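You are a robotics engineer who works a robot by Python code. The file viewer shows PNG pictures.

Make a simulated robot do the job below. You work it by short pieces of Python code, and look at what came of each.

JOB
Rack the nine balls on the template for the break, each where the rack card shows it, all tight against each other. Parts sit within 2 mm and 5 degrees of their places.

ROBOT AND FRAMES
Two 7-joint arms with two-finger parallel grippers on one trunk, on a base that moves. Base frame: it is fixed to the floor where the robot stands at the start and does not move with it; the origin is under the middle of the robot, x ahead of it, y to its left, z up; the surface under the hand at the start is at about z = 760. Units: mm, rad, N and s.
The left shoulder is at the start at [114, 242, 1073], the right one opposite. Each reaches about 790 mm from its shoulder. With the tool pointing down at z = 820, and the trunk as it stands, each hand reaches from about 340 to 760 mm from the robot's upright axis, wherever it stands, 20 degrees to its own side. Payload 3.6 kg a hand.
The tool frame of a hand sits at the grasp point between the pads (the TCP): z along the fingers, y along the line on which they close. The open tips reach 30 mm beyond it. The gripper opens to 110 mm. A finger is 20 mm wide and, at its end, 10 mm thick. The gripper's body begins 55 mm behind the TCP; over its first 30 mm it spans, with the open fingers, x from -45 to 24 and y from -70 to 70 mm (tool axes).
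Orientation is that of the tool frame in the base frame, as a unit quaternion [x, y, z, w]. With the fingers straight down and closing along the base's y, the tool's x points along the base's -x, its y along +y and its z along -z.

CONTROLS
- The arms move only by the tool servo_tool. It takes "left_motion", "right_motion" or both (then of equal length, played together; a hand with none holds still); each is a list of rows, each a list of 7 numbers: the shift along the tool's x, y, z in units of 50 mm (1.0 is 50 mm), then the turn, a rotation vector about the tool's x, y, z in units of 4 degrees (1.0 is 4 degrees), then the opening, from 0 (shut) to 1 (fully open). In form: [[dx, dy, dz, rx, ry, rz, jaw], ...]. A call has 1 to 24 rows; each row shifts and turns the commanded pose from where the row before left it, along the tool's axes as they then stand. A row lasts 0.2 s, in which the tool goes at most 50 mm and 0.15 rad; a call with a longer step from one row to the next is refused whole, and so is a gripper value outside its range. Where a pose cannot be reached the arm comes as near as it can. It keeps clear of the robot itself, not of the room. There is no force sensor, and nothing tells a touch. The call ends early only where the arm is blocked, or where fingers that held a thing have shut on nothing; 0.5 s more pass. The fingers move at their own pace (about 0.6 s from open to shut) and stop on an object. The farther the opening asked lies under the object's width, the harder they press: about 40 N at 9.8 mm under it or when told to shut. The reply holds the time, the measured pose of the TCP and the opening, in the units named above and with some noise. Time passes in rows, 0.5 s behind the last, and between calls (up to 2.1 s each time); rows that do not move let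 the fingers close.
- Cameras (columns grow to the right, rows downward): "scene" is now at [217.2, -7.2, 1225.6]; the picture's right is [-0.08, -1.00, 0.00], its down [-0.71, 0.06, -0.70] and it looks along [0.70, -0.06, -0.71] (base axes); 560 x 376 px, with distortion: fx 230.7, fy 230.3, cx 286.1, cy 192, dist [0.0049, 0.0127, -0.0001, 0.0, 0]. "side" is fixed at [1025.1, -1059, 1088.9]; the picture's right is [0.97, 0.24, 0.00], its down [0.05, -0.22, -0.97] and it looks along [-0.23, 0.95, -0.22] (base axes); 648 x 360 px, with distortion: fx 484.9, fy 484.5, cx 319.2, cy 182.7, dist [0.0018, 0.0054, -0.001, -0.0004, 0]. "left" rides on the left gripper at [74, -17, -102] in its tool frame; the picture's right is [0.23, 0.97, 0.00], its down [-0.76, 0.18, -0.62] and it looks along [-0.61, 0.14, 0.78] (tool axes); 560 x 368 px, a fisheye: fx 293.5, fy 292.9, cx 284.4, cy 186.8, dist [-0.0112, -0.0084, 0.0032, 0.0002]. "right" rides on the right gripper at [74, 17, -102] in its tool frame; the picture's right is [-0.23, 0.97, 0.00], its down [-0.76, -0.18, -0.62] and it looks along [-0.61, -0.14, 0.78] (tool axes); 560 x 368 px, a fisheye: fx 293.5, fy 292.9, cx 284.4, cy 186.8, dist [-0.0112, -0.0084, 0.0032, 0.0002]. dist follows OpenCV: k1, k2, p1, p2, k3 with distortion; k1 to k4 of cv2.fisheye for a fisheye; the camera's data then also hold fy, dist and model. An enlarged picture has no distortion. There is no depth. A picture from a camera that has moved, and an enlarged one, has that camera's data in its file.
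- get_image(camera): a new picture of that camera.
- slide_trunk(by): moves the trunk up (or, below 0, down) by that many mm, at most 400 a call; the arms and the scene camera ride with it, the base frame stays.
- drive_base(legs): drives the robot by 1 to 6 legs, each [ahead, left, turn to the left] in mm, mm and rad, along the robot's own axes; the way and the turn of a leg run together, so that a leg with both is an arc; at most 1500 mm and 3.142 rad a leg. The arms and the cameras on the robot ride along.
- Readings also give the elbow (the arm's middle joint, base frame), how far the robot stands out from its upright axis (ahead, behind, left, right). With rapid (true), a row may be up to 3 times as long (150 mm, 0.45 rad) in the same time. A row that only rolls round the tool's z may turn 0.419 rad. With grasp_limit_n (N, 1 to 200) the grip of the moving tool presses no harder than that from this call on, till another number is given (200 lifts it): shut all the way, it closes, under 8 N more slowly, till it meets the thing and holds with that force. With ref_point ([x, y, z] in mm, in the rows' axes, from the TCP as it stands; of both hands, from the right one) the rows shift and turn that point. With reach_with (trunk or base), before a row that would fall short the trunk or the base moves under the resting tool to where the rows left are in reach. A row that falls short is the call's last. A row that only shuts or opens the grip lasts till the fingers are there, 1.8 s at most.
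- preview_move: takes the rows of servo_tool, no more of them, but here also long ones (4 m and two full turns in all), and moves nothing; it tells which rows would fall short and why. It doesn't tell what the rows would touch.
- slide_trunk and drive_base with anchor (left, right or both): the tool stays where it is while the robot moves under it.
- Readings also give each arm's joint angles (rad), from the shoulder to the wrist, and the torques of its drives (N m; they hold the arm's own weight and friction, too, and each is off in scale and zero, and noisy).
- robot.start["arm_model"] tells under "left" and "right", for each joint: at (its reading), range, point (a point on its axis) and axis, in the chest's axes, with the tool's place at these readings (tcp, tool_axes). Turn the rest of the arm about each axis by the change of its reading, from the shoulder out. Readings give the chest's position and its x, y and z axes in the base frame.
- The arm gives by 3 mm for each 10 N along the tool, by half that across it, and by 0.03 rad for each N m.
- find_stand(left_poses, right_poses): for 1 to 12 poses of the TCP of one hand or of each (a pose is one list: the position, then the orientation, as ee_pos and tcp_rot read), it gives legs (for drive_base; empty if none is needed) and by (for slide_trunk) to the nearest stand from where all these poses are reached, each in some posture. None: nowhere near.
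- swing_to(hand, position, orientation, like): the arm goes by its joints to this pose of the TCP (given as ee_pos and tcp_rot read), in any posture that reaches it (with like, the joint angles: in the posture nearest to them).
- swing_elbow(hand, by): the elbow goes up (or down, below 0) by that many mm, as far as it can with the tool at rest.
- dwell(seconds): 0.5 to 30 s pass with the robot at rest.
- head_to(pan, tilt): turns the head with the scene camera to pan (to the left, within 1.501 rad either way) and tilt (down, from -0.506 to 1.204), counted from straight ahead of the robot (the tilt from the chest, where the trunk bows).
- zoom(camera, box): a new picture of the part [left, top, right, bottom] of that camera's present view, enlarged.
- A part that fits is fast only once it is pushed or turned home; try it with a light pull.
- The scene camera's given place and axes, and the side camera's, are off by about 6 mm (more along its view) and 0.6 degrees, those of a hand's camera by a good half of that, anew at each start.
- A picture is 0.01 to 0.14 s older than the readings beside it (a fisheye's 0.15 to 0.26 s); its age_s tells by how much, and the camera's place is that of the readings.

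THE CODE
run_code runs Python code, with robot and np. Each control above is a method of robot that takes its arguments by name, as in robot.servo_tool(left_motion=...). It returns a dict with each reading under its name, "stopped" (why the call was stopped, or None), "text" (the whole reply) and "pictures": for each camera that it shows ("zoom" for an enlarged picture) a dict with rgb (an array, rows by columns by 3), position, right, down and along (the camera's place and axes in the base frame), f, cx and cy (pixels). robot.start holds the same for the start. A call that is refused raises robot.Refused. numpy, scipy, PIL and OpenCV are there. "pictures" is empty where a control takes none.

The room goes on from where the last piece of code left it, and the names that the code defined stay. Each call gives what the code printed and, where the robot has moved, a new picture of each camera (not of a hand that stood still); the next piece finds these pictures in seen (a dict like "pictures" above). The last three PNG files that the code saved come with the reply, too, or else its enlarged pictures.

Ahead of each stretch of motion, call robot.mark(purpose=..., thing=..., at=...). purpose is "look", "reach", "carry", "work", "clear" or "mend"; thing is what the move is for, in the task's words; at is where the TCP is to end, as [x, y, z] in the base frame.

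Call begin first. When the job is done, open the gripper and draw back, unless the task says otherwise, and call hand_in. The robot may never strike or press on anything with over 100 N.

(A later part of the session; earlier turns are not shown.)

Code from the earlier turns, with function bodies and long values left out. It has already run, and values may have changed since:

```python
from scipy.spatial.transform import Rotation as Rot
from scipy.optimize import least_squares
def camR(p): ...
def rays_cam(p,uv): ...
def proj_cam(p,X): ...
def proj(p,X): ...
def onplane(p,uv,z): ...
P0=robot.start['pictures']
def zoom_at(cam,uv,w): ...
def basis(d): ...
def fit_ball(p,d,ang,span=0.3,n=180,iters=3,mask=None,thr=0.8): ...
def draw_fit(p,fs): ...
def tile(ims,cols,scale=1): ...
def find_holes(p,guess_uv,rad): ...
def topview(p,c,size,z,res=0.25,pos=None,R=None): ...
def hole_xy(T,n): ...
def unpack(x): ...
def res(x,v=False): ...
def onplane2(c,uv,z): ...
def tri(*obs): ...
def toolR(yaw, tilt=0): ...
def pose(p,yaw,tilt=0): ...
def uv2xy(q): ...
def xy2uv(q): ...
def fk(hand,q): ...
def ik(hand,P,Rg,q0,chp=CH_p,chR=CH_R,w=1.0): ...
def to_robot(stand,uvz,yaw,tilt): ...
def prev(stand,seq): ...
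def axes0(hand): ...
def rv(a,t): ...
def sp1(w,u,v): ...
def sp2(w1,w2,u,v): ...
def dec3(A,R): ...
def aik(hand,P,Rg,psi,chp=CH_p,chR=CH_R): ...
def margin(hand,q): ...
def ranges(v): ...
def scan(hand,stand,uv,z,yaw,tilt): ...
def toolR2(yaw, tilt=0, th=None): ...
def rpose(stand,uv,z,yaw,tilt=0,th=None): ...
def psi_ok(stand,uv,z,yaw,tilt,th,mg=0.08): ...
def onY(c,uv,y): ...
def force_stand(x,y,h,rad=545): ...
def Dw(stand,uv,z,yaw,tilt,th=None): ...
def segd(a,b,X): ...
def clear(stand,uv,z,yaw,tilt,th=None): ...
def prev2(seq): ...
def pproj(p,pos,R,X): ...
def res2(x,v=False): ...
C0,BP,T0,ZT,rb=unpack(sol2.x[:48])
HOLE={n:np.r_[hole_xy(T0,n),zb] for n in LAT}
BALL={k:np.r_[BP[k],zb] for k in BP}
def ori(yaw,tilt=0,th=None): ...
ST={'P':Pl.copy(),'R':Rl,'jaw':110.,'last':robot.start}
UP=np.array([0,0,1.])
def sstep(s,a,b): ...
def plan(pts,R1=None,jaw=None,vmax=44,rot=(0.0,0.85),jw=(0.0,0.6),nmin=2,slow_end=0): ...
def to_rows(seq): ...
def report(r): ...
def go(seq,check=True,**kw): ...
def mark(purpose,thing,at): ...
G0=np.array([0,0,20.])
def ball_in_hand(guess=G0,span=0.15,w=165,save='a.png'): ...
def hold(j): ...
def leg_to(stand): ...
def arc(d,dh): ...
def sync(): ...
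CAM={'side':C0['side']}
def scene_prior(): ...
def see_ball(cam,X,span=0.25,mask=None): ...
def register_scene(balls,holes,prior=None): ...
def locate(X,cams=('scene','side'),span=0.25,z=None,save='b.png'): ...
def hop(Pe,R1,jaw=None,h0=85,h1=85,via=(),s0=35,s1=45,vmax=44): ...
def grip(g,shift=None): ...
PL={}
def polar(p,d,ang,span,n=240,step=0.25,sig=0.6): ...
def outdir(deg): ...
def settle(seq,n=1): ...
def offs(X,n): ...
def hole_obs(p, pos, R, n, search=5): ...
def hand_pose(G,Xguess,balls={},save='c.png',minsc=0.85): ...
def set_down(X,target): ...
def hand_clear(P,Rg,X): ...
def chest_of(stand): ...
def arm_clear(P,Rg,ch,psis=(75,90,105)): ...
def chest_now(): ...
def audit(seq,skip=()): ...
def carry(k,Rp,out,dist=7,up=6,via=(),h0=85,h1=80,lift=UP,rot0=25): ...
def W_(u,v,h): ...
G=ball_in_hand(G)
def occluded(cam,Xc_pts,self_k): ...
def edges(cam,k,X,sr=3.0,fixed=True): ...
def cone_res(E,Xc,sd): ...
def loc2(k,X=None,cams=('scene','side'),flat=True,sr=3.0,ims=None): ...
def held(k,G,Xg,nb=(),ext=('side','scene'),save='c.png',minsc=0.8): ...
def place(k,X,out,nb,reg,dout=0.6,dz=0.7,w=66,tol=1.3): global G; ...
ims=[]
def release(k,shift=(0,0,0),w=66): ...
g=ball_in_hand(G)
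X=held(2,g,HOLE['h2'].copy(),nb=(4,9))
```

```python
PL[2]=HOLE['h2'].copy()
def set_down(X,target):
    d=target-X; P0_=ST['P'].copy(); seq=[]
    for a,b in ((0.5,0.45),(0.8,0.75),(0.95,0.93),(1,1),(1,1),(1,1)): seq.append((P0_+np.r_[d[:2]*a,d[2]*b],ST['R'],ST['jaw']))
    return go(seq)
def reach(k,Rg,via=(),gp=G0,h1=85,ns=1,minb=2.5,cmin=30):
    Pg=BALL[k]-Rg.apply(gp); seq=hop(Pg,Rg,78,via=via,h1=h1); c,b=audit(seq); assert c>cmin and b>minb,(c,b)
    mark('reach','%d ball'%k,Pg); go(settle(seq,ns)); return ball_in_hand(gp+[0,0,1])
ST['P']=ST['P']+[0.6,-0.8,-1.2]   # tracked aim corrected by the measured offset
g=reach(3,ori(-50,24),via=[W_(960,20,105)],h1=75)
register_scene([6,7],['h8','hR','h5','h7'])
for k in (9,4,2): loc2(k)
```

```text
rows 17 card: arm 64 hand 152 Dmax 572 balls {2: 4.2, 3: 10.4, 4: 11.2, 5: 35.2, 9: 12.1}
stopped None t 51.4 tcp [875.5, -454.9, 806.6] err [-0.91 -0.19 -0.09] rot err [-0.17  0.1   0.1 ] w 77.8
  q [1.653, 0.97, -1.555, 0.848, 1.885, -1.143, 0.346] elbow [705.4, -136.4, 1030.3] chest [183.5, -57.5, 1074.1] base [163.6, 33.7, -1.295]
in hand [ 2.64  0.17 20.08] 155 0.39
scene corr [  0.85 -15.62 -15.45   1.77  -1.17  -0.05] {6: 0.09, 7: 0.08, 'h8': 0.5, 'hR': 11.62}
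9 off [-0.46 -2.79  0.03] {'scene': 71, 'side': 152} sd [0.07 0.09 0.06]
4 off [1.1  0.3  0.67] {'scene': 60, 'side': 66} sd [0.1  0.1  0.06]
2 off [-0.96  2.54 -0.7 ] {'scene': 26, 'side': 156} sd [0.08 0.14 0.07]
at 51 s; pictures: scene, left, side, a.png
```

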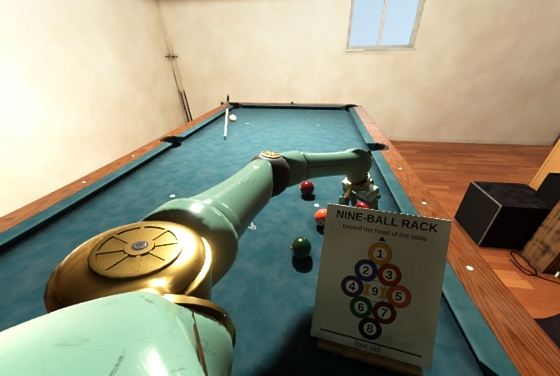

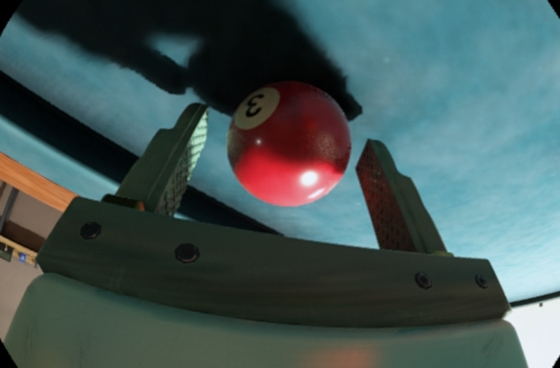

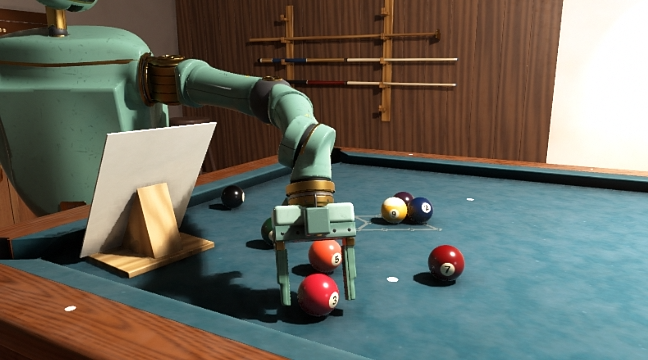

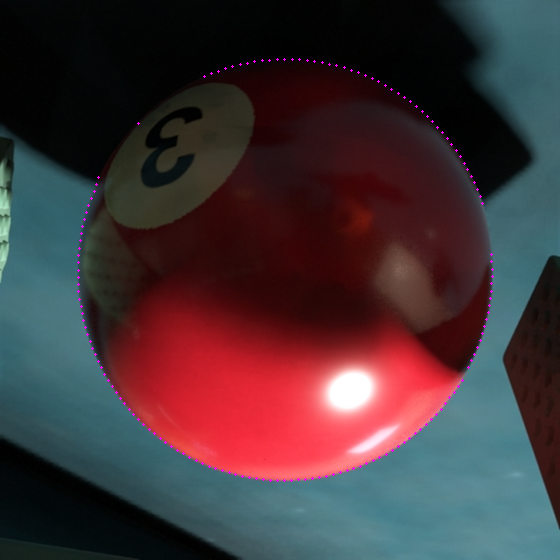

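```python
def register_scene(balls,holes,prior=None):
    pr=prior or scene_prior(); CAM['scene']=pr; ob=[]; ims=[]
    def solve():
        def rs(x):
            pos=pr[0]+x[:3]; R=Rot.from_rotvec(x[3:]).as_matrix()@pr[1]; r=list(x[:3]/1)+list(x[3:]/0.002)
            for n,X,d in ob:
                Xc=(X-pos)@R; r+=list((Xc/np.linalg.norm(Xc)-d)*1800/0.3)
            return np.array(r)
        s=least_squares(rs,np.zeros(6),loss='soft_l1',x_scale='jac'); s=least_squares(rs,s.x,loss='cauchy',x_scale='jac')
        CAM['scene']=(pr[0]+s.x[:3],Rot.from_rotvec(s.x[3:]).as_matrix()@pr[1]); return s
    for k in balls:
        f=see_ball('scene',BALL[k],span=0.2); ims.append(draw_fit(f['p'],[f]))
        if f['n']>110: ob.append((k,BALL[k],f['d']))
    if holes:
        Hs=np.array([np.r_[HOLE[n][:2],ZT+0.3] for n in holes]); uv=pproj(P0['scene'],*pr,Hs)
        p=zoom_at('scene',(uv.max(0)+uv.min(0))/2,75); ims.append(p['rgb'])
        for n,X in zip(holes,Hs):
            d,sc,top=hole_obs(p,*pr,n,search=2)
            if sc>0.8: ob.append((n,X,d))
    s=solve(); print('scene corr',s.x*[1,1,1,57.3,57.3,57.3],{o[0]:round(float(v),2) for o,v in zip(ob,np.linalg.norm(s.fun[6:].reshape(-1,3),axis=1)*0.3)})
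    return ims
for k in (9,4,2): loc2(k,cams=('side',))
r=grip(g); G=ball_in_hand(g,save=None)
Xh=carry(3,ori(-60,0),-60,via=[W_(960,0,110)])
G=ball_in_hand(G,save=None); register_scene([6,7],['h8','hR','h5','h7','h6'])
X=held(3,G,Xh,nb=(2,9))
```

```text
9 off [-0.97 -0.    0.07] {'side': 154} sd [0.09 0.62 0.15]
4 off [-0.11  0.27  0.02] {'side': 66} sd [0.12 0.66 0.15]
2 off [-0.04 -0.28  0.04] {'side': 156} sd [0.09 0.59 0.15]
stopped None t 53.0 tcp [875.5, -455.8, 807.9] err [-0.91 -1.09  1.21] rot err [-0.18  0.24 -0.02] w 56.3
  q [1.653, 0.972, -1.553, 0.848, 1.885, -1.145, 0.346] elbow [705.4, -136.4, 1030.3] chest [183.5, -57.5, 1074.1] base [163.6, 33.7, -1.295]
in hand [ 2.83 -0.14 19.17] 139 0.3
rows 15 card: arm 65 hand 163 Dmax 573 balls {2: 6.5, 5: 37.3, 9: 7.1}
stopped None t 56.5 tcp [986.4, -68.3, 815.5] err [-1.23  1.23  1.91] rot err [-0.34  0.12  0.14] w 56.3
  q [1.548, 1.587, -1.571, 0.841, 2.262, -1.62, -0.305] elbow [728.3, 50.5, 1061.0] chest [183.7, -57.3, 1074.1] base [163.6, 33.7, -1.295]
in hand [ 2.8  -0.14 19.19] 154 0.38
scene corr [ 0.64  0.31  0.18 -0.07  0.02  0.  ] {6: 0.14, 7: 0.02, 'h8': 0.34, 'h5': 0.14, 'h7': 0.13, 'h6': 0.03}
held 3 off [ 4.92 -4.99  7.65] {'pr': 1.4, 'h1': 0.9, 'h5': 1.1, 2: 1.9, 9: 0.7, 'side': 2.6, 'scene': 1.7} sd [0.09 0.07 0.09]
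at 57 s; pictures: scene, left, side, c.png
```

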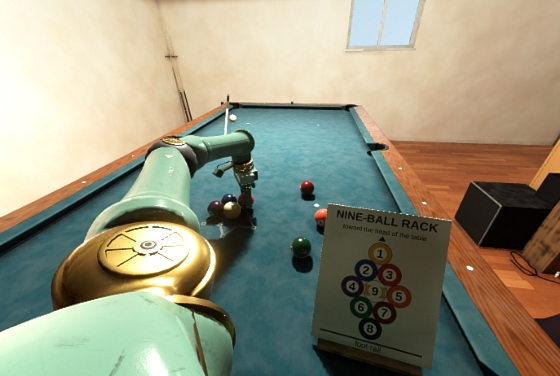

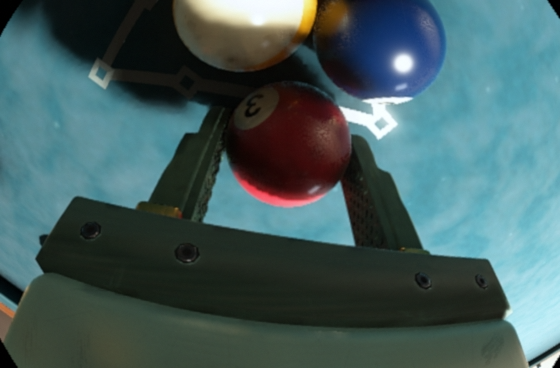

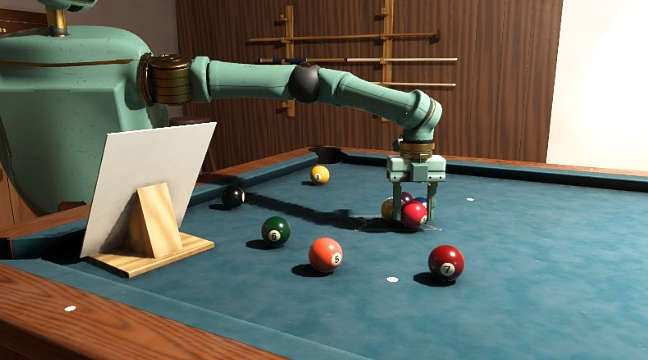

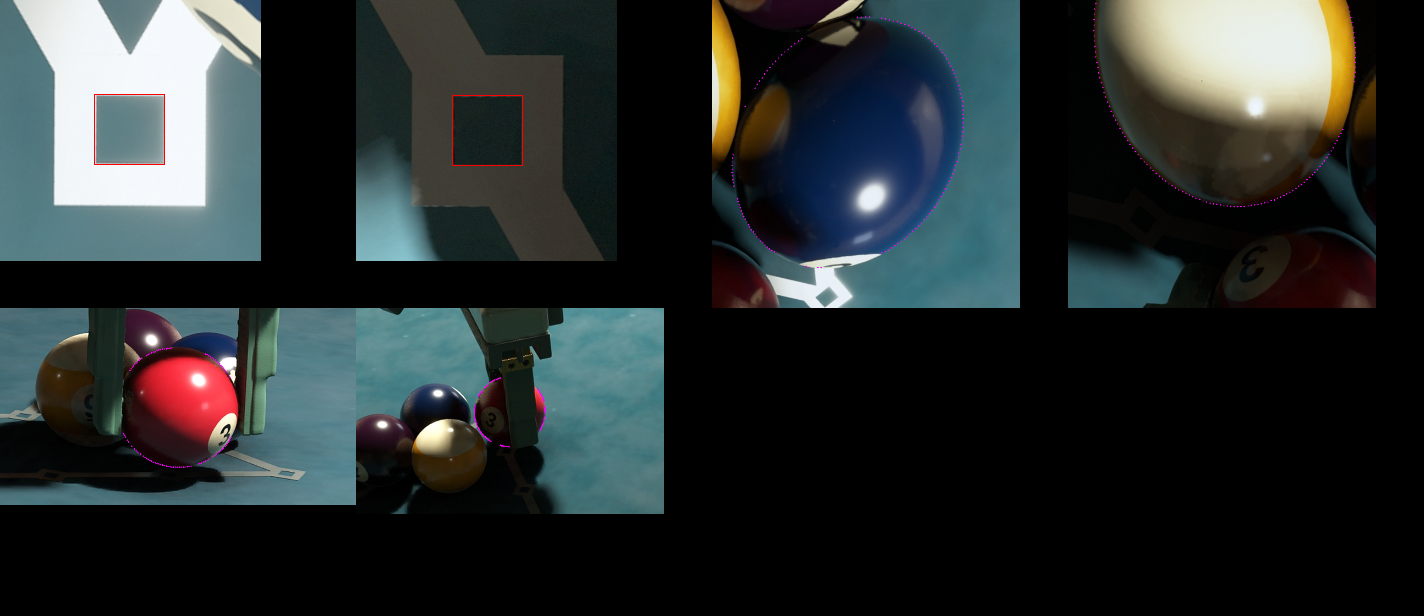

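```python
ok,X=place(3,X,-60,(2,9),([6,7],['h8','h7','h6','h5']))
print(ok); PL[9]=loc2(9)
```

```text
stopped None t 58.5 tcp [982.9, -62.9, 808.1] err [-1.47  1.08  1.45] rot err [-0.34  0.12  0.14] w 56.3
  q [1.527, 1.606, -1.588, 0.876, 2.269, -1.578, -0.312] elbow [728.0, 55.9, 1061.8] chest [183.6, -57.3, 1074.1] base [163.6, 33.7, -1.295]
scene corr [ 0.74  0.11 -0.07 -0.05  0.   -0.  ] {6: 0.08, 7: 0.02, 'h7': 0.08, 'h6': 0.07, 'h5': 0.31}
held 3 off [-0.24 -1.46  0.2 ] {'pr': 1.5, 'h1': 2.3, 'h5': 1.1, 'hR': 1.5, 2: 3.1, 9: 1.3, 'side': 4.1, 'scene': 4.2} sd [0.08 0.07 0.09]
False
9 off [-1.01 -0.26  0.01] {'scene': 189, 'side': 86} sd [0.08 0.08 0.07]
at 59 s; pictures: scene, left, side, c.png
```

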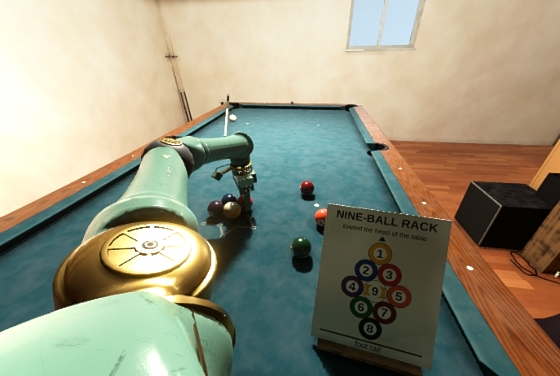

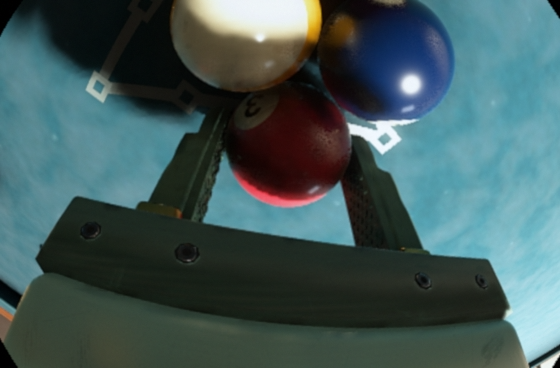

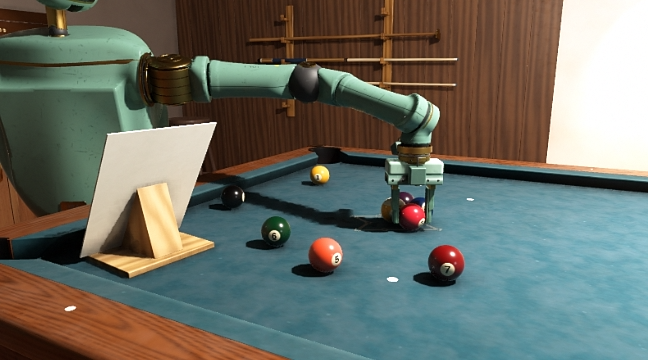

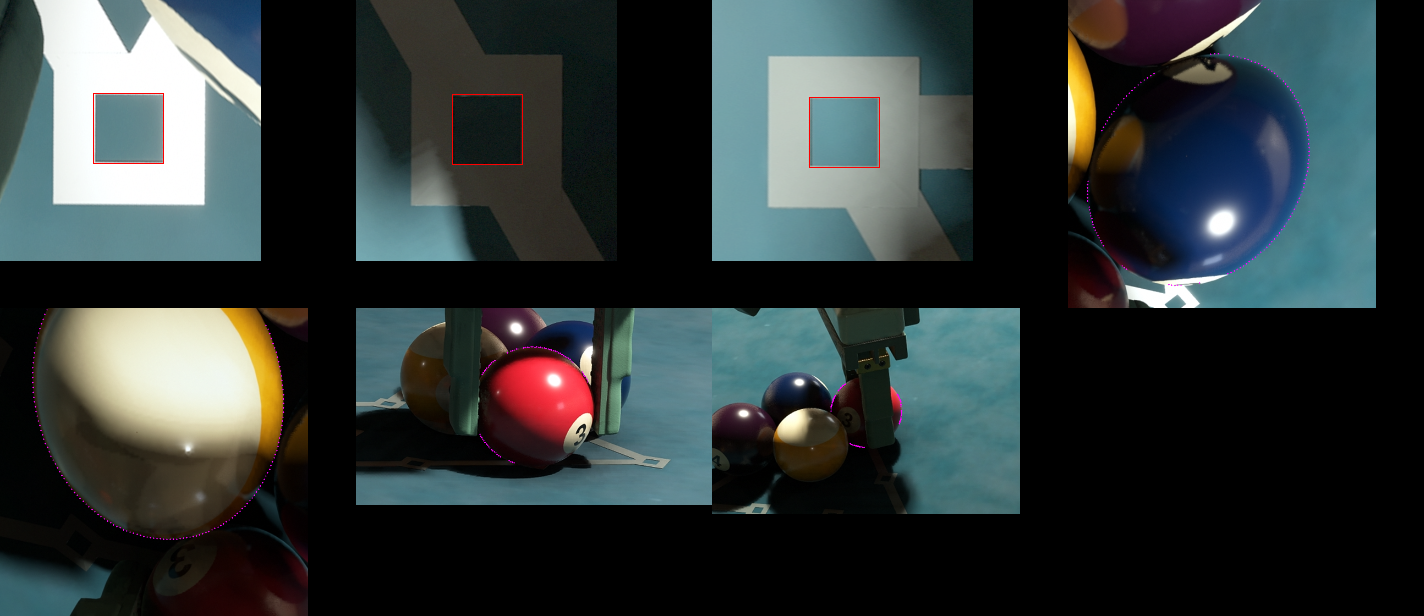

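```python
r=release(3,outdir(80)*1.0)
g=ball_in_hand(G,save=None); register_scene([6,7],['h8','h7','h6','h5']); X=held(3,g,HOLE['h3'].copy(),nb=(2,9)); PL[9]=loc2(9); loc2(2); loc2(4)
```

```text
stopped None t 59.8 tcp [984.5, -63.8, 807.9] err [-0.3  -0.72  1.25] rot err [-0.27  0.21  0.14] w 65.5
  q [1.525, 1.599, -1.587, 0.862, 2.272, -1.581, -0.318] elbow [726.2, 54.9, 1059.2] chest [183.5, -57.3, 1074.1] base [163.6, 33.7, -1.295]
in hand [ 4.04  0.41 19.07] 135 0.49
scene corr [ 0.75  0.16  0.09 -0.05  0.02 -0.  ] {6: 0.1, 7: 0.01, 'h7': 0.01, 'h6': 0.13, 'h5': 0.26}
held 3 off [-0.17 -0.1   0.16] {'pr': 0.9, 'h1': 0.7, 'h5': 0.2, 'hR': 0.6, 2: 1.9, 9: 0.5, 'side': 1.4, 'scene': 2.7} sd [0.08 0.07 0.09]
9 off [-1.06 -0.24 -0.02] {'scene': 179, 'side': 94} sd [0.08 0.08 0.07]
2 off [ 0.02 -0.16  0.01] {'scene': 75, 'side': 45} sd [0.11 0.1  0.06]
4 off [-0.13 -0.15  0.01] {'scene': 159, 'side': 44} sd [0.14 0.1  0.08]
at 60 s; pictures: scene, left, side, c.png
```

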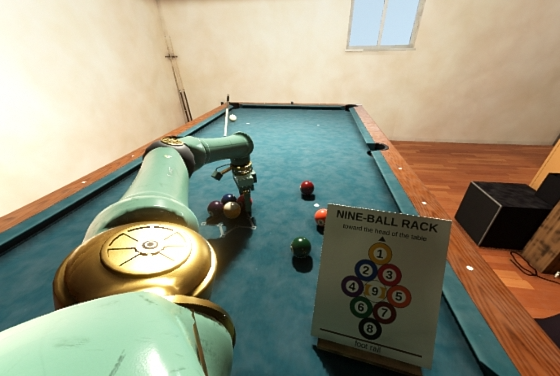

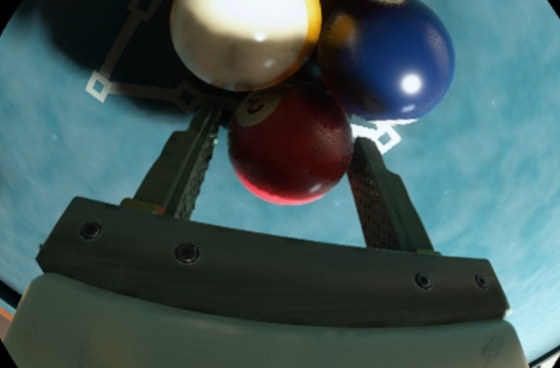

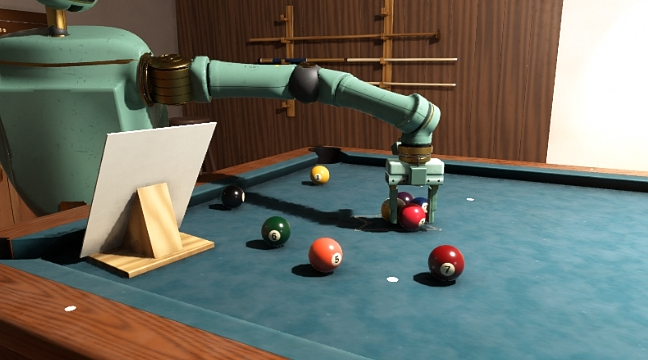

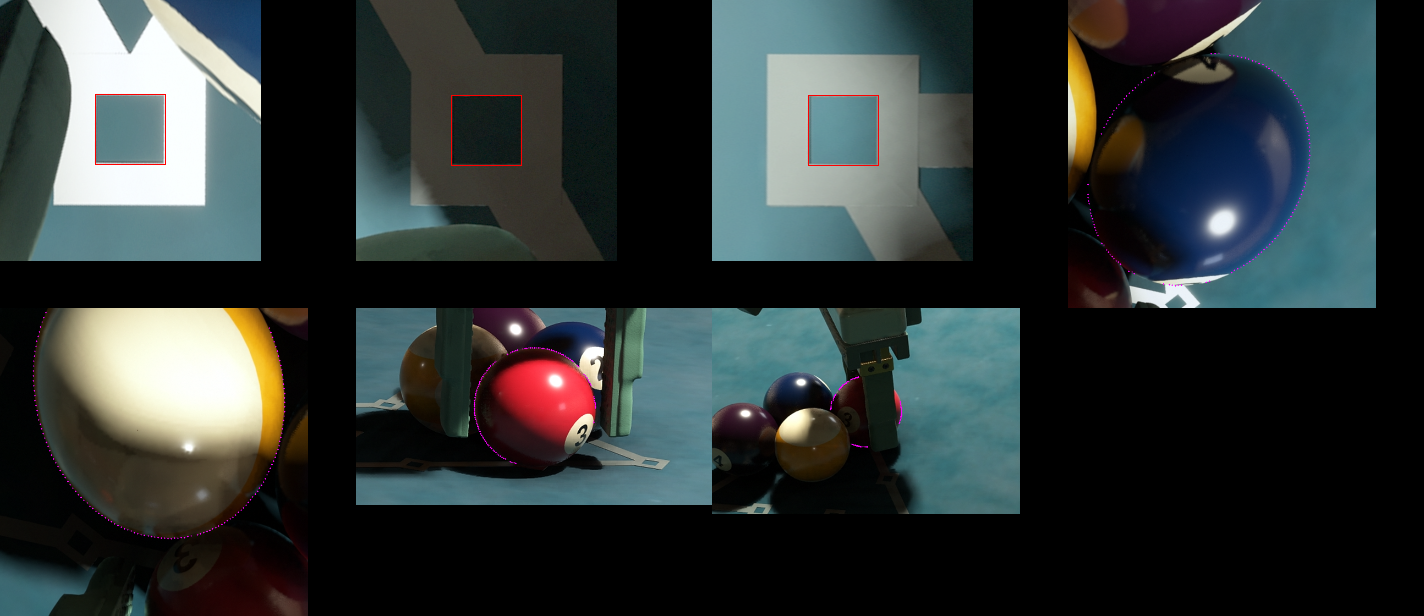

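```python
PL[3]=HOLE['h3'].copy()
g=reach(5,ori(0,3))
assert abs(g[1])<5 and abs(g[0])<5 and g[2]<25
r=grip(g,[0,g[1]*0.8 if abs(g[1])>1.2 else 0,0]); G=ball_in_hand(G0,save=None)
Xh=carry(5,ori(60,0),-120)
G=ball_in_hand(G,save=None); register_scene([6,7],['h8','hR','h7','h6','hL'])
X=held(5,G,Xh,nb=(3,9))
```

```text
rows 14 card: arm 114 hand 121 Dmax 570 balls {2: 13.9, 3: 3.4, 5: 10.4, 9: 14.3}
stopped None t 63.3 tcp [851.4, -315.5, 810.0] err [-3.81 -0.74  1.6 ] rot err [-0.38  0.16  0.21] w 77.1
  q [1.553, 1.26, -1.398, 1.244, 1.997, -1.695, 1.529] elbow [731.4, -47.8, 1038.7] chest [183.5, -57.4, 1074.0] base [163.6, 33.7, -1.295]
in hand [-0.97  2.25 21.89] 154 0.32
stopped None t 64.2 tcp [852.2, -313.6, 810.0] err [-3.49 -0.58  1.6 ] rot err [-0.37  0.28  0.21] w 56.3
  q [1.55, 1.265, -1.398, 1.246, 1.997, -1.693, 1.525] elbow [731.1, -46.9, 1036.0] chest [183.6, -57.5, 1074.0] base [163.6, 33.7, -1.295]
in hand [-1.64 -0.14 21.39] 149 0.27
rows 13 card: arm 116 hand 122 Dmax 524 balls {3: 6.5, 9: 6.2}
stopped None t 67.3 tcp [920.8, -82.0, 815.4] err [-2.63 -1.69 -0.41] rot err [-0.15  0.06 -0.34] w 56.3
  q [1.648, 1.777, -1.642, 1.332, 2.145, -1.583, 2.075] elbow [712.1, 106.6, 1072.9] chest [183.7, -57.2, 1074.3] base [163.6, 33.7, -1.295]
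in hand [-1.59 -0.16 21.42] 154 0.22
scene corr [ 0.77 -0.05 -0.14 -0.03 -0.01 -0.  ] {6: 0.09, 7: 0.04, 'h8': 0.05, 'hR': 0.26, 'h7': 0.08, 'h6': 0.03, 'hL': 0.07}
held 5 off [-3.91 -7.73  6.24] {'pr': 1.8, 'hR': 1.2, 'h8': 0.7, 'side': 2.3, 'scene': 2.3} sd [0.1  0.12 0.11]
at 67 s; pictures: scene, left, side, a.png, c.png
```

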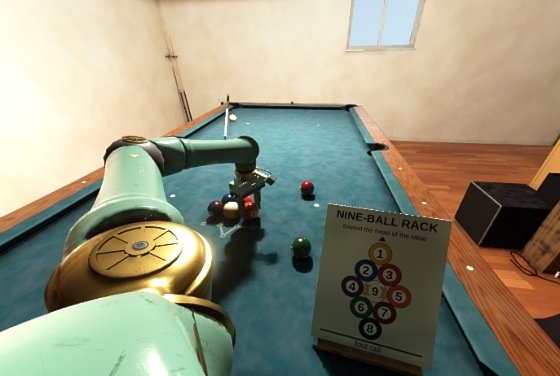

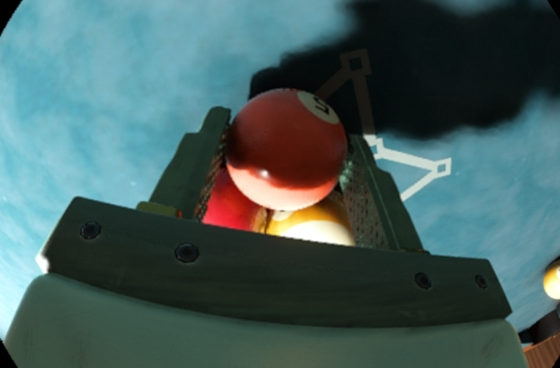

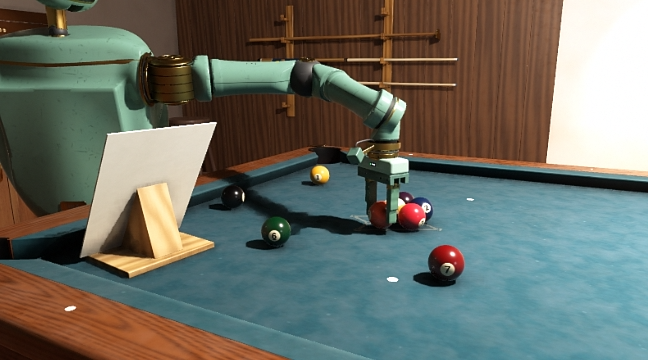

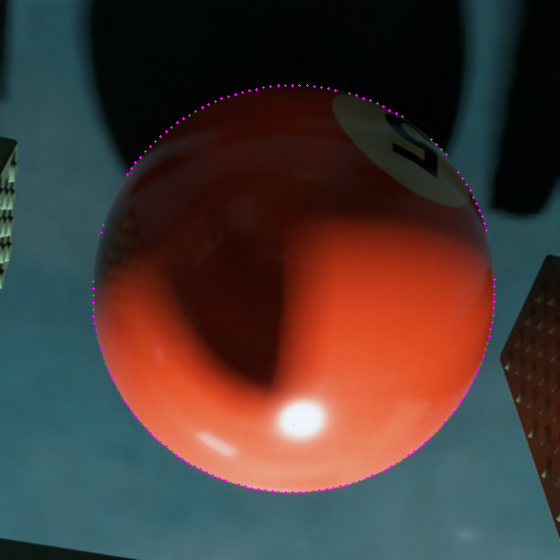

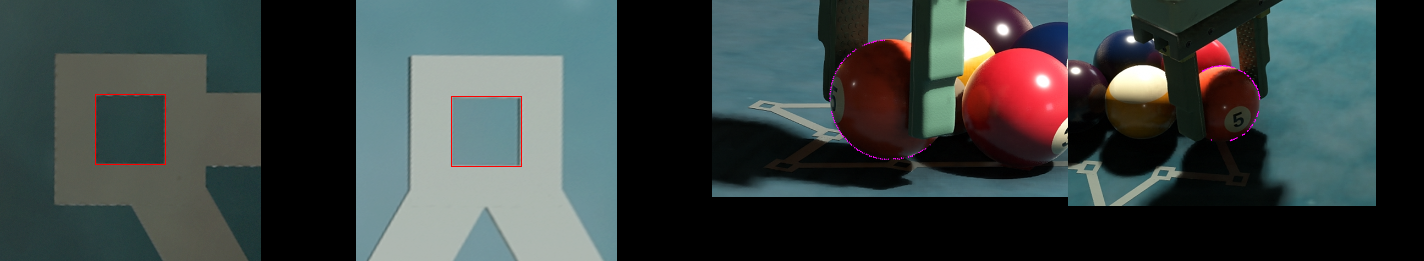

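```python
def place(k,X,out,nb,reg,dout=0.6,dz=0.8,w=66,tol=2.0):
    n='h%d'%k; Tg=HOLE[n]+outdir(out)*dout+UP*dz
    set_down(X,Tg); register_scene(*reg); X=held(k,G,Tg,nb=nb)
    e=X-HOLE[n]
    if np.hypot(e[0],e[1])<tol and e[2]<2.2:
        sh=np.zeros(3)
        if np.hypot(e[0],e[1])>0.9: sh[:2]=-e[:2]*0.65
        if e[2]>0.9: sh[2]=0.4-e[2]
        release(k,sh,w=w); g=ball_in_hand(G); X=held(k,g,HOLE[n].copy(),nb=nb)
        ST['P']=X-ST['R'].apply(g); return True,X
    return False,X
ok,X=place(5,X,-120,(),([6,7],['h8','hR','h7','h6','hL']))
print(ok); PL[9]=loc2(9); loc2(3)
```

```text
stopped None t 68.6 tcp [926.2, -74.8, 811.1] err [-2.64 -0.48  0.72] rot err [-0.19  0.17  0.06] w 56.3
  q [1.642, 1.772, -1.656, 1.293, 2.152, -1.562, 2.042] elbow [711.5, 107.0, 1073.1] chest [183.7, -57.2, 1074.2] base [163.6, 33.7, -1.295]
scene corr [ 0.74 -0.03 -0.16 -0.03 -0.01 -0.01] {6: 0.08, 7: 0.03, 'h8': 0.11, 'hR': 0.21, 'h6': 0.09, 'hL': 0.09}
held 5 off [ 0.07 -0.37  1.36] {'pr': 1.5, 'hR': 0.6, 'h8': 0.7, 'side': 1.2, 'scene': 1.6} sd [0.1  0.12 0.1 ]
stopped None t 69.7 tcp [927.9, -74.6, 810.1] err [-0.94 -0.28  0.69] rot err [-0.19  0.17  0.06] w 65.9
  q [1.639, 1.766, -1.662, 1.285, 2.155, -1.555, 2.033] elbow [712.2, 104.9, 1069.9] chest [183.5, -57.2, 1074.3] base [163.6, 33.7, -1.295]
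in hand [-0.67  0.42 20.95] 157 0.2
held 5 off [-0.09 -0.45  0.05] {'pr': 1.6, 'hR': 0.6, 'h8': 0.7, 'side': 1.1, 'scene': 2.2} sd [0.09 0.13 0.11]
True
9 off [-1.12  0.14  0.06] {'scene': 115, 'side': 25} sd [0.1  0.09 0.07]
3 off [ 0.35 -0.17  0.17] {'scene': 17, 'side': 98} sd [0.09 0.12 0.07]
at 70 s; pictures: scene, left, side, a.png, c.png
```

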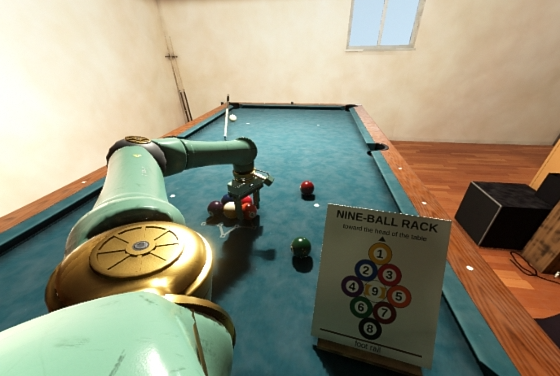

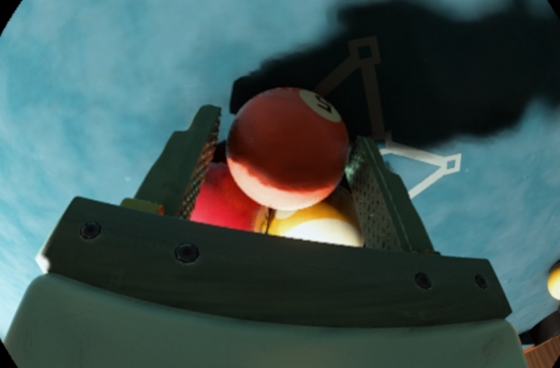

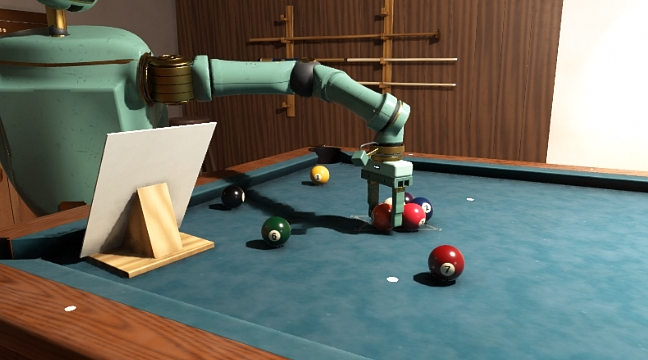

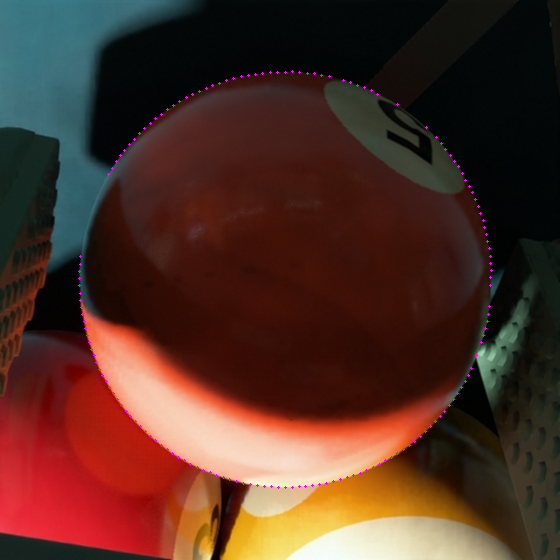

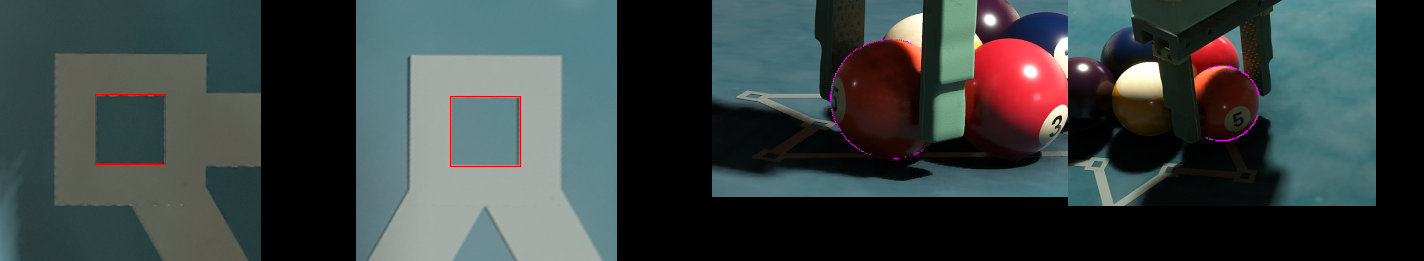

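```python
PL[5]=HOLE['h5'].copy()
g=reach(7,ori(-10,39),h1=75)
for k in (5,3): loc2(k,cams=('side',))
assert abs(g[1])<5 and abs(g[0])<5 and g[2]<25
r=grip(g,[0,g[1]*0.8 if abs(g[1])>1.2 else 0,0]); G=ball_in_hand(G0,save=None)
Xh=carry(7,ori(0,0),180)
G=ball_in_hand(G,save=None); register_scene([6],['h8','hR','h6','hL'])
X=held(7,G,Xh)
```

```text
rows 15 card: arm 150 hand 209 Dmax 576 balls {3: 12.3, 5: 3.9, 7: 10.4, 9: 11.7}
stopped None t 73.0 tcp [1039.1, -299.1, 804.6] err [-1.85  0.11  0.63] rot err [-0.14 -0.14 -0.14] w 77.4
  q [1.482, 1.23, -1.484, 0.82, 1.466, -0.827, 0.871] elbow [727.7, -50.5, 1025.7] chest [183.2, -56.5, 1074.0] base [163.6, 33.7, -1.295]
in hand [ 4.95  1.08 25.44] 152 0.5
5 off [-0.46  0.01  0.  ] {'side': 24} sd [0.33 0.64 0.15]
3 off [0.25 0.12 0.  ] {'side': 22} sd [0.27 1.18 0.15]
Traceback (most recent call last):
  File "code47", line 5, in <module>
    assert abs(g[1])<5 and abs(g[0])<5 and g[2]<25
           ^^^^^^^^^^^^^^^^^^^^^^^^^^^^^^^^^^^^^^^
AssertionError
at 73 s; pictures: scene, left, side, a.png
```

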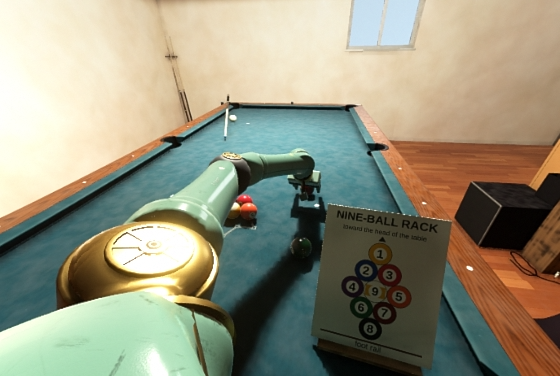

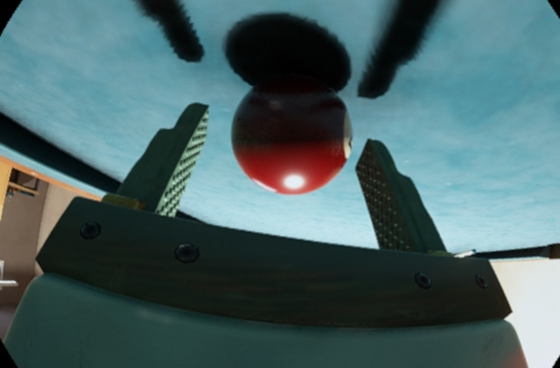

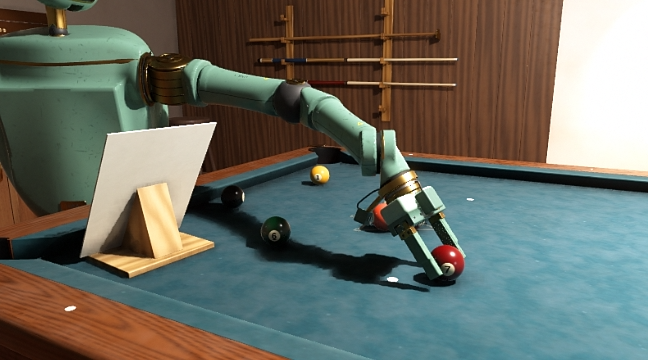

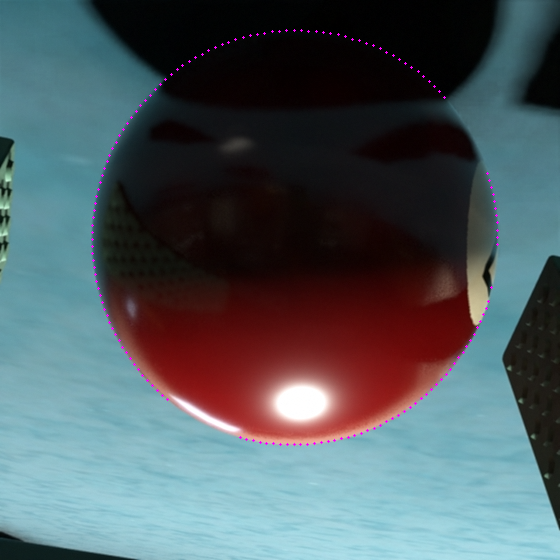

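```python
r=grip(g); G=ball_in_hand(G0)
assert abs(G[0])<5 and G[2]<25
Xh=carry(7,ori(0,0),180)
G=ball_in_hand(G,save=None); register_scene([6],['h8','hR','h6','hL'])
X=held(7,G,Xh)
```

```text
stopped None t 74.6 tcp [1039.0, -299.3, 804.3] err [-1.95 -0.09  0.33] rot err [ 0.05  0.04 -0.23] w 56.2
  q [1.482, 1.229, -1.482, 0.819, 1.466, -0.829, 0.869] elbow [729.2, -54.3, 1023.0] chest [183.2, -56.6, 1074.0] base [163.6, 33.7, -1.295]
in hand [ 0.25 -0.1  20.37] 138 0.48
rows 14 card: arm 151 hand 195 Dmax 575 balls {4: 36.3, 5: 6.5, 9: 5.5}
stopped None t 78.1 tcp [880.1, -30.6, 812.5] err [-3.05  1.08 -2.29] rot err [-0.21  0.14 -0.01] w 56.2
  q [1.756, 1.988, -1.737, 1.576, 2.077, -1.581, 1.073] elbow [679.7, 162.4, 1072.2] chest [182.3, -57.3, 1073.6] base [163.6, 33.7, -1.295]
in hand [ 0.28 -0.19 20.21] 155 0.26
scene corr [ 0.64  0.03 -0.04 -0.03 -0.   -0.  ] {6: 0.07, 'hR': 0.09, 'h6': 0.1, 'hL': 0.08}
held 7 off [-7.94  0.15  5.16] {'pr': 0.9, 'hL': 1.2, 'hR': 3.1, 'side': 4.1, 'scene': 3.4} sd [0.12 0.11 0.1 ]
at 78 s; pictures: scene, left, side, a.png, c.png
```

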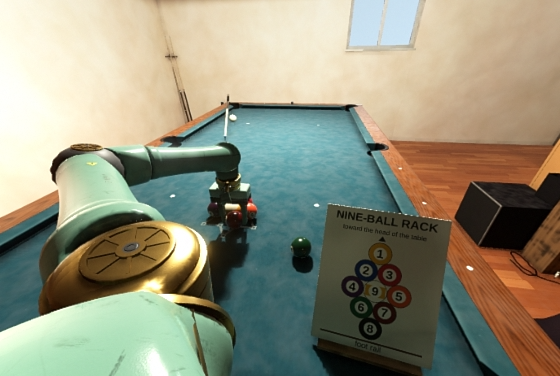

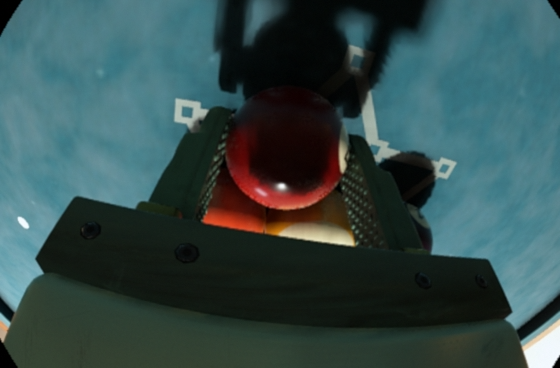

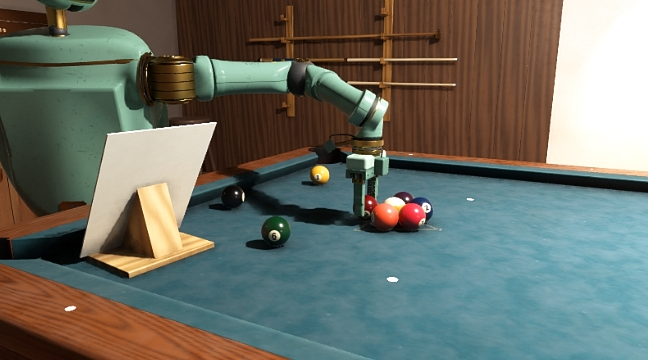

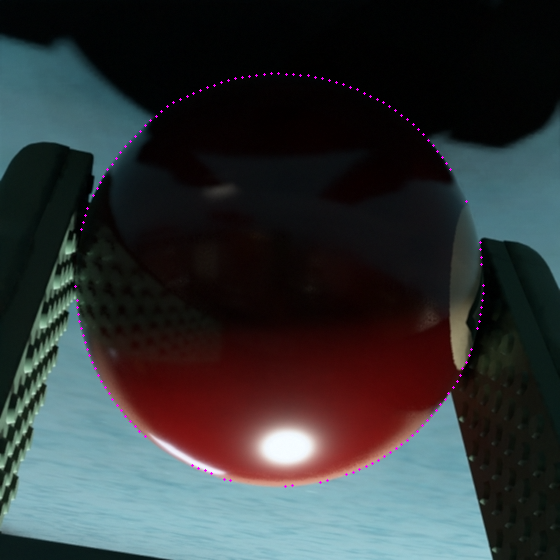

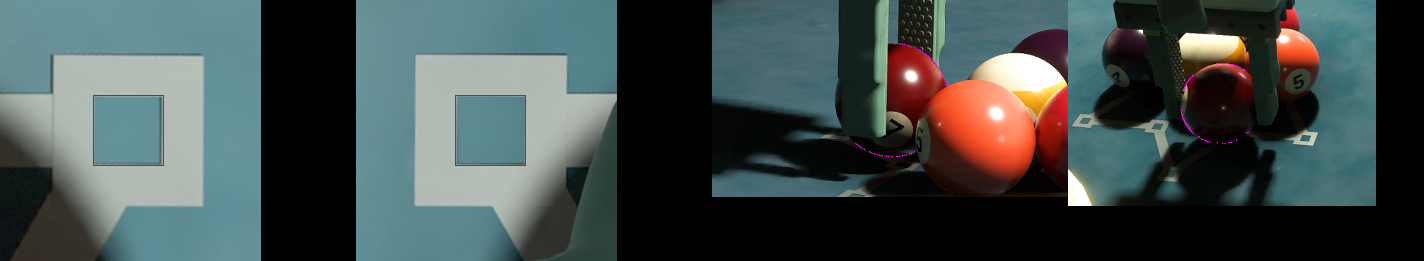

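```python
ok,X=place(7,X,180,(),([6],['h8','hR','h6','hL']),dout=0.3)
print(ok); PL[9]=loc2(9); loc2(5); loc2(4)
```

```text
stopped None t 79.4 tcp [887.0, -34.3, 810.7] err [-3.47 -0.43  0.26] rot err [-0.21  0.14 -0.01] w 56.2
  q [1.756, 1.963, -1.745, 1.538, 2.08, -1.571, 1.056] elbow [681.6, 161.6, 1072.9] chest [182.2, -57.2, 1073.6] base [163.6, 33.7, -1.295]
scene corr [ 0.69 -0.02  0.   -0.03 -0.   -0.  ] {6: 0.08, 'hR': 0.12, 'h6': 0.01, 'hL': 0.04}
held 7 off [-0.35 -1.03  1.73] {'pr': 0.7, 'hL': 0.8, 'h6': 0.8, 'hR': 0.7, 'side': 1.9, 'scene': 2.3} sd [0.12 0.1  0.1 ]
stopped None t 80.3 tcp [888.7, -32.8, 808.7] err [-2.17  0.48 -0.41] rot err [-0.21  0.14 -0.01] w 65.8
  q [1.754, 1.963, -1.749, 1.532, 2.08, -1.567, 1.049] elbow [685.7, 160.2, 1071.2] chest [182.1, -57.3, 1073.7] base [163.6, 33.7, -1.295]
in hand [-0.32 -0.54 20.13] 161 0.23
held 7 off [-0.24 -0.1   0.15] {'pr': 0.7, 'hL': 0.8, 'hR': 1.7, 'h8': 1.0, 'side': 1.9, 'scene': 2.0} sd [0.11 0.09 0.11]
True
9 off [-0.2   0.83  0.  ] {'side': 64} sd [0.12 0.65 0.15]
5 off [ 0.16 -0.14  0.06] {'scene': 75, 'side': 121} sd [0.08 0.07 0.07]
4 off [-0.07  0.01  0.03] {'scene': 66, 'side': 63} sd [0.1  0.08 0.06]
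at 80 s; pictures: scene, left, side, a.png, c.png
```

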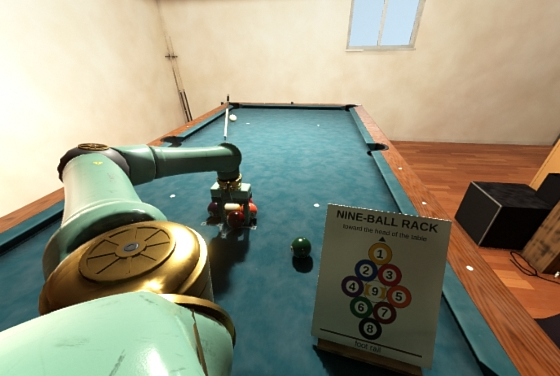

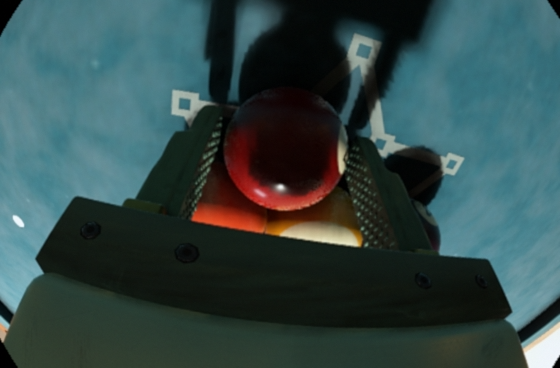

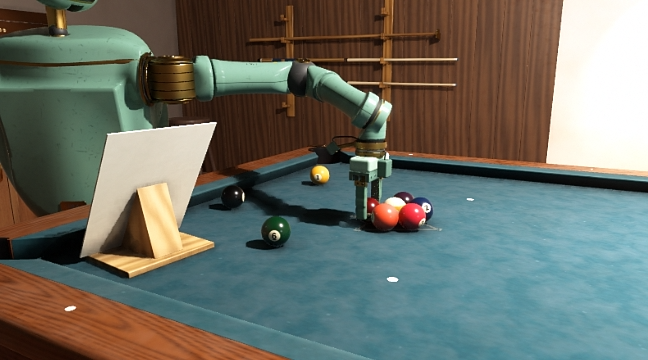

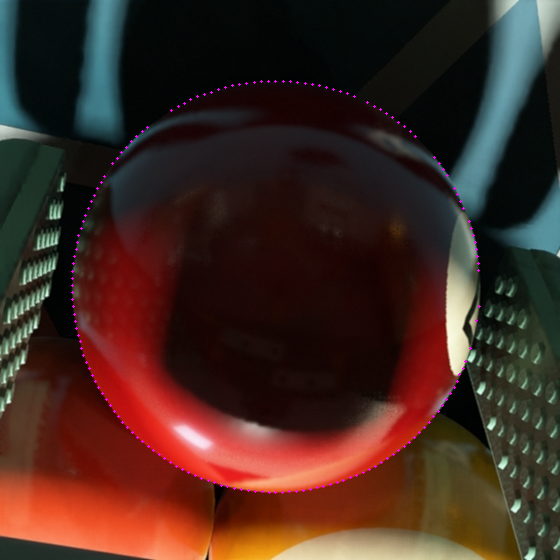

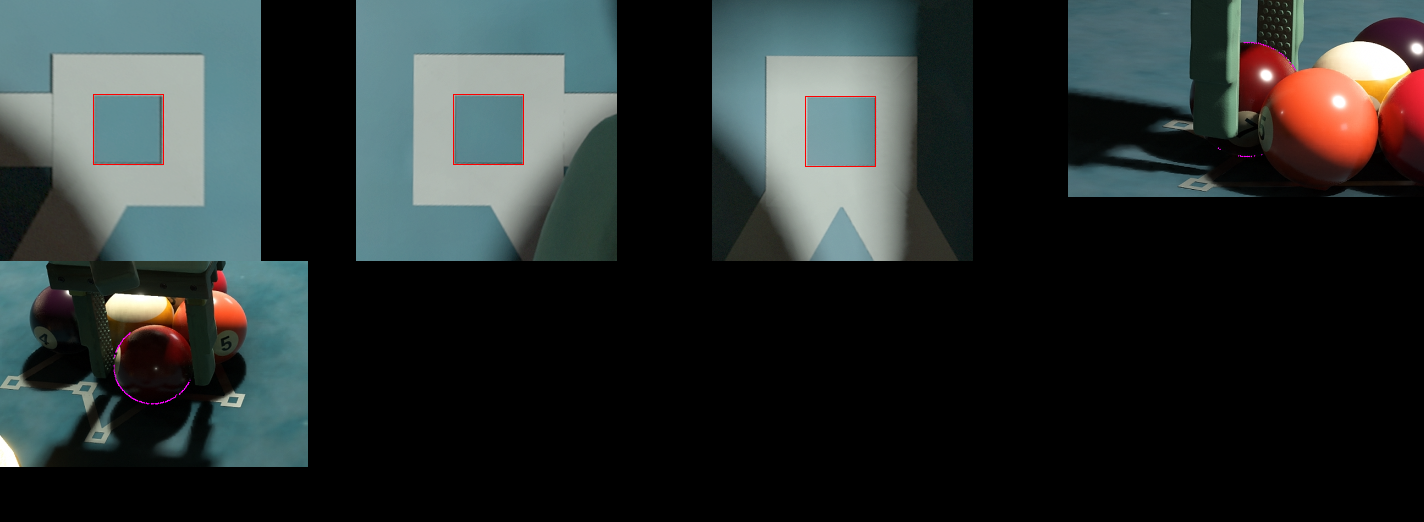

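```python
PL[7]=HOLE['h7'].copy(); PL[9]=HOLE['h9'].copy()
GE=np.array([-7.7,0,21.])
for a in ((-30,0),(-30,-12),(0,-12),(10,-15),(30,-15)):
    Rg=ori(*a); print(a,end=' '); audit(hop(BALL[6]-Rg.apply(GE),Rg,74))
Rg=ori(0,-12); Pg=BALL[6]-Rg.apply(GE)
seq=hop(Pg+UP*5,Rg,74,h1=75); c,b=audit(seq); assert c>30 and b>2.5
mark('reach','6 ball',Pg); r=go(settle(seq,2)); g=ball_in_hand(GE+[0,0,5])
register_scene([],['h8','hR','h6','hL'])
for k in (9,4,2,3,5,7): loc2(k)
```

```text
(-30, 0) rows 12 card: arm 54 hand 44 Dmax 474 balls {4: 27.4, 5: 11.7, 6: 8.4, 7: 4.0, 9: 11.8}
(-30, -12) rows 12 card: arm 78 hand 46 Dmax 474 balls {4: 27.4, 5: 11.7, 6: 8.4, 7: 4.0, 9: 11.8}
(0, -12) rows 12 card: arm 89 hand 13 Dmax 474 balls {4: 27.4, 5: 11.7, 6: 8.4, 7: 4.0, 9: 11.8}
(10, -15) rows 12 card: arm 102 hand 25 Dmax 474 balls {4: 27.4, 5: 11.7, 6: 8.4, 7: 4.0, 9: 11.8}
(30, -15) rows 12 card: arm 105 hand 31 Dmax 474 balls {4: 27.4, 5: 11.7, 6: 8.4, 7: 4.0, 9: 11.8}
rows 12 card: arm 90 hand 12 Dmax 474 balls {4: 27.4, 5: 11.7, 6: 8.4, 7: 4.0, 9: 11.8}
Traceback (most recent call last):
  File "code50", line 7, in <module>
    seq=hop(Pg+UP*5,Rg,74,h1=75); c,b=audit(seq); assert c>30 and b>2.5
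                                                         ^^^^^^^^^^^^^^
AssertionError
at 80 s; pictures: none, as the robot has not moved
```

```python
Rg=ori(-32,-6); Pg=BALL[6]-Rg.apply(GE)
seq=hop(Pg+UP*5,Rg,74,h1=75); c,b=audit(seq); assert c>30 and b>2.5
mark('reach','6 ball',Pg); r=go(settle(seq,2)); g=ball_in_hand(GE+[0,0,5])
print(Rot.from_quat(r['left_tcp_rot']).inv().apply(BALL[6]-r['left_ee_pos']))
register_scene([],['h8','hR','h6','hL'])
for k in (9,4,2,3,5,7): loc2(k)
```

```text
rows 12 card: arm 65 hand 48 Dmax 474 balls {4: 27.4, 5: 11.7, 6: 8.4, 7: 4.0, 9: 11.8}
stopped None t 83.5 tcp [732.5, -212.0, 815.4] err [0.   0.54 0.29] rot err [-0.27  0.25  0.19] w 74.8
  q [1.494, 1.602, -1.44, 1.904, 2.114, -1.721, 1.293] elbow [728.1, 55.3, 1070.1] chest [182.0, -57.2, 1074.0] base [163.6, 33.7, -1.295]
in hand [-7.08  0.01 27.57] 154 0.41
[-8.63 -0.22 26.22]
scene corr [ 0.13 -0.04 -0.01 -0.02 -0.02 -0.01] {'h8': 0.04, 'hR': 0.06, 'h6': 0.09, 'hL': 0.09}
9 off [0.2  0.07 0.25] {'scene': 109, 'side': 65} sd [0.1  0.08 0.06]
4 off [-0.08 -0.02  0.02] {'scene': 155, 'side': 64} sd [0.1  0.09 0.06]
2 off [ 0.19 -0.11  0.08] {'scene': 71, 'side': 109} sd [0.08 0.1  0.06]
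3 off [ 0.26 -0.11  0.22] {'scene': 102, 'side': 116} sd [0.09 0.08 0.06]
5 off [ 0.24 -0.24  0.07] {'scene': 108, 'side': 123} sd [0.07 0.08 0.07]
7 off [-0.02  0.01  0.03] {'scene': 117, 'side': 132} sd [0.08 0.08 0.07]
at 84 s; pictures: scene, left, side, a.png
```

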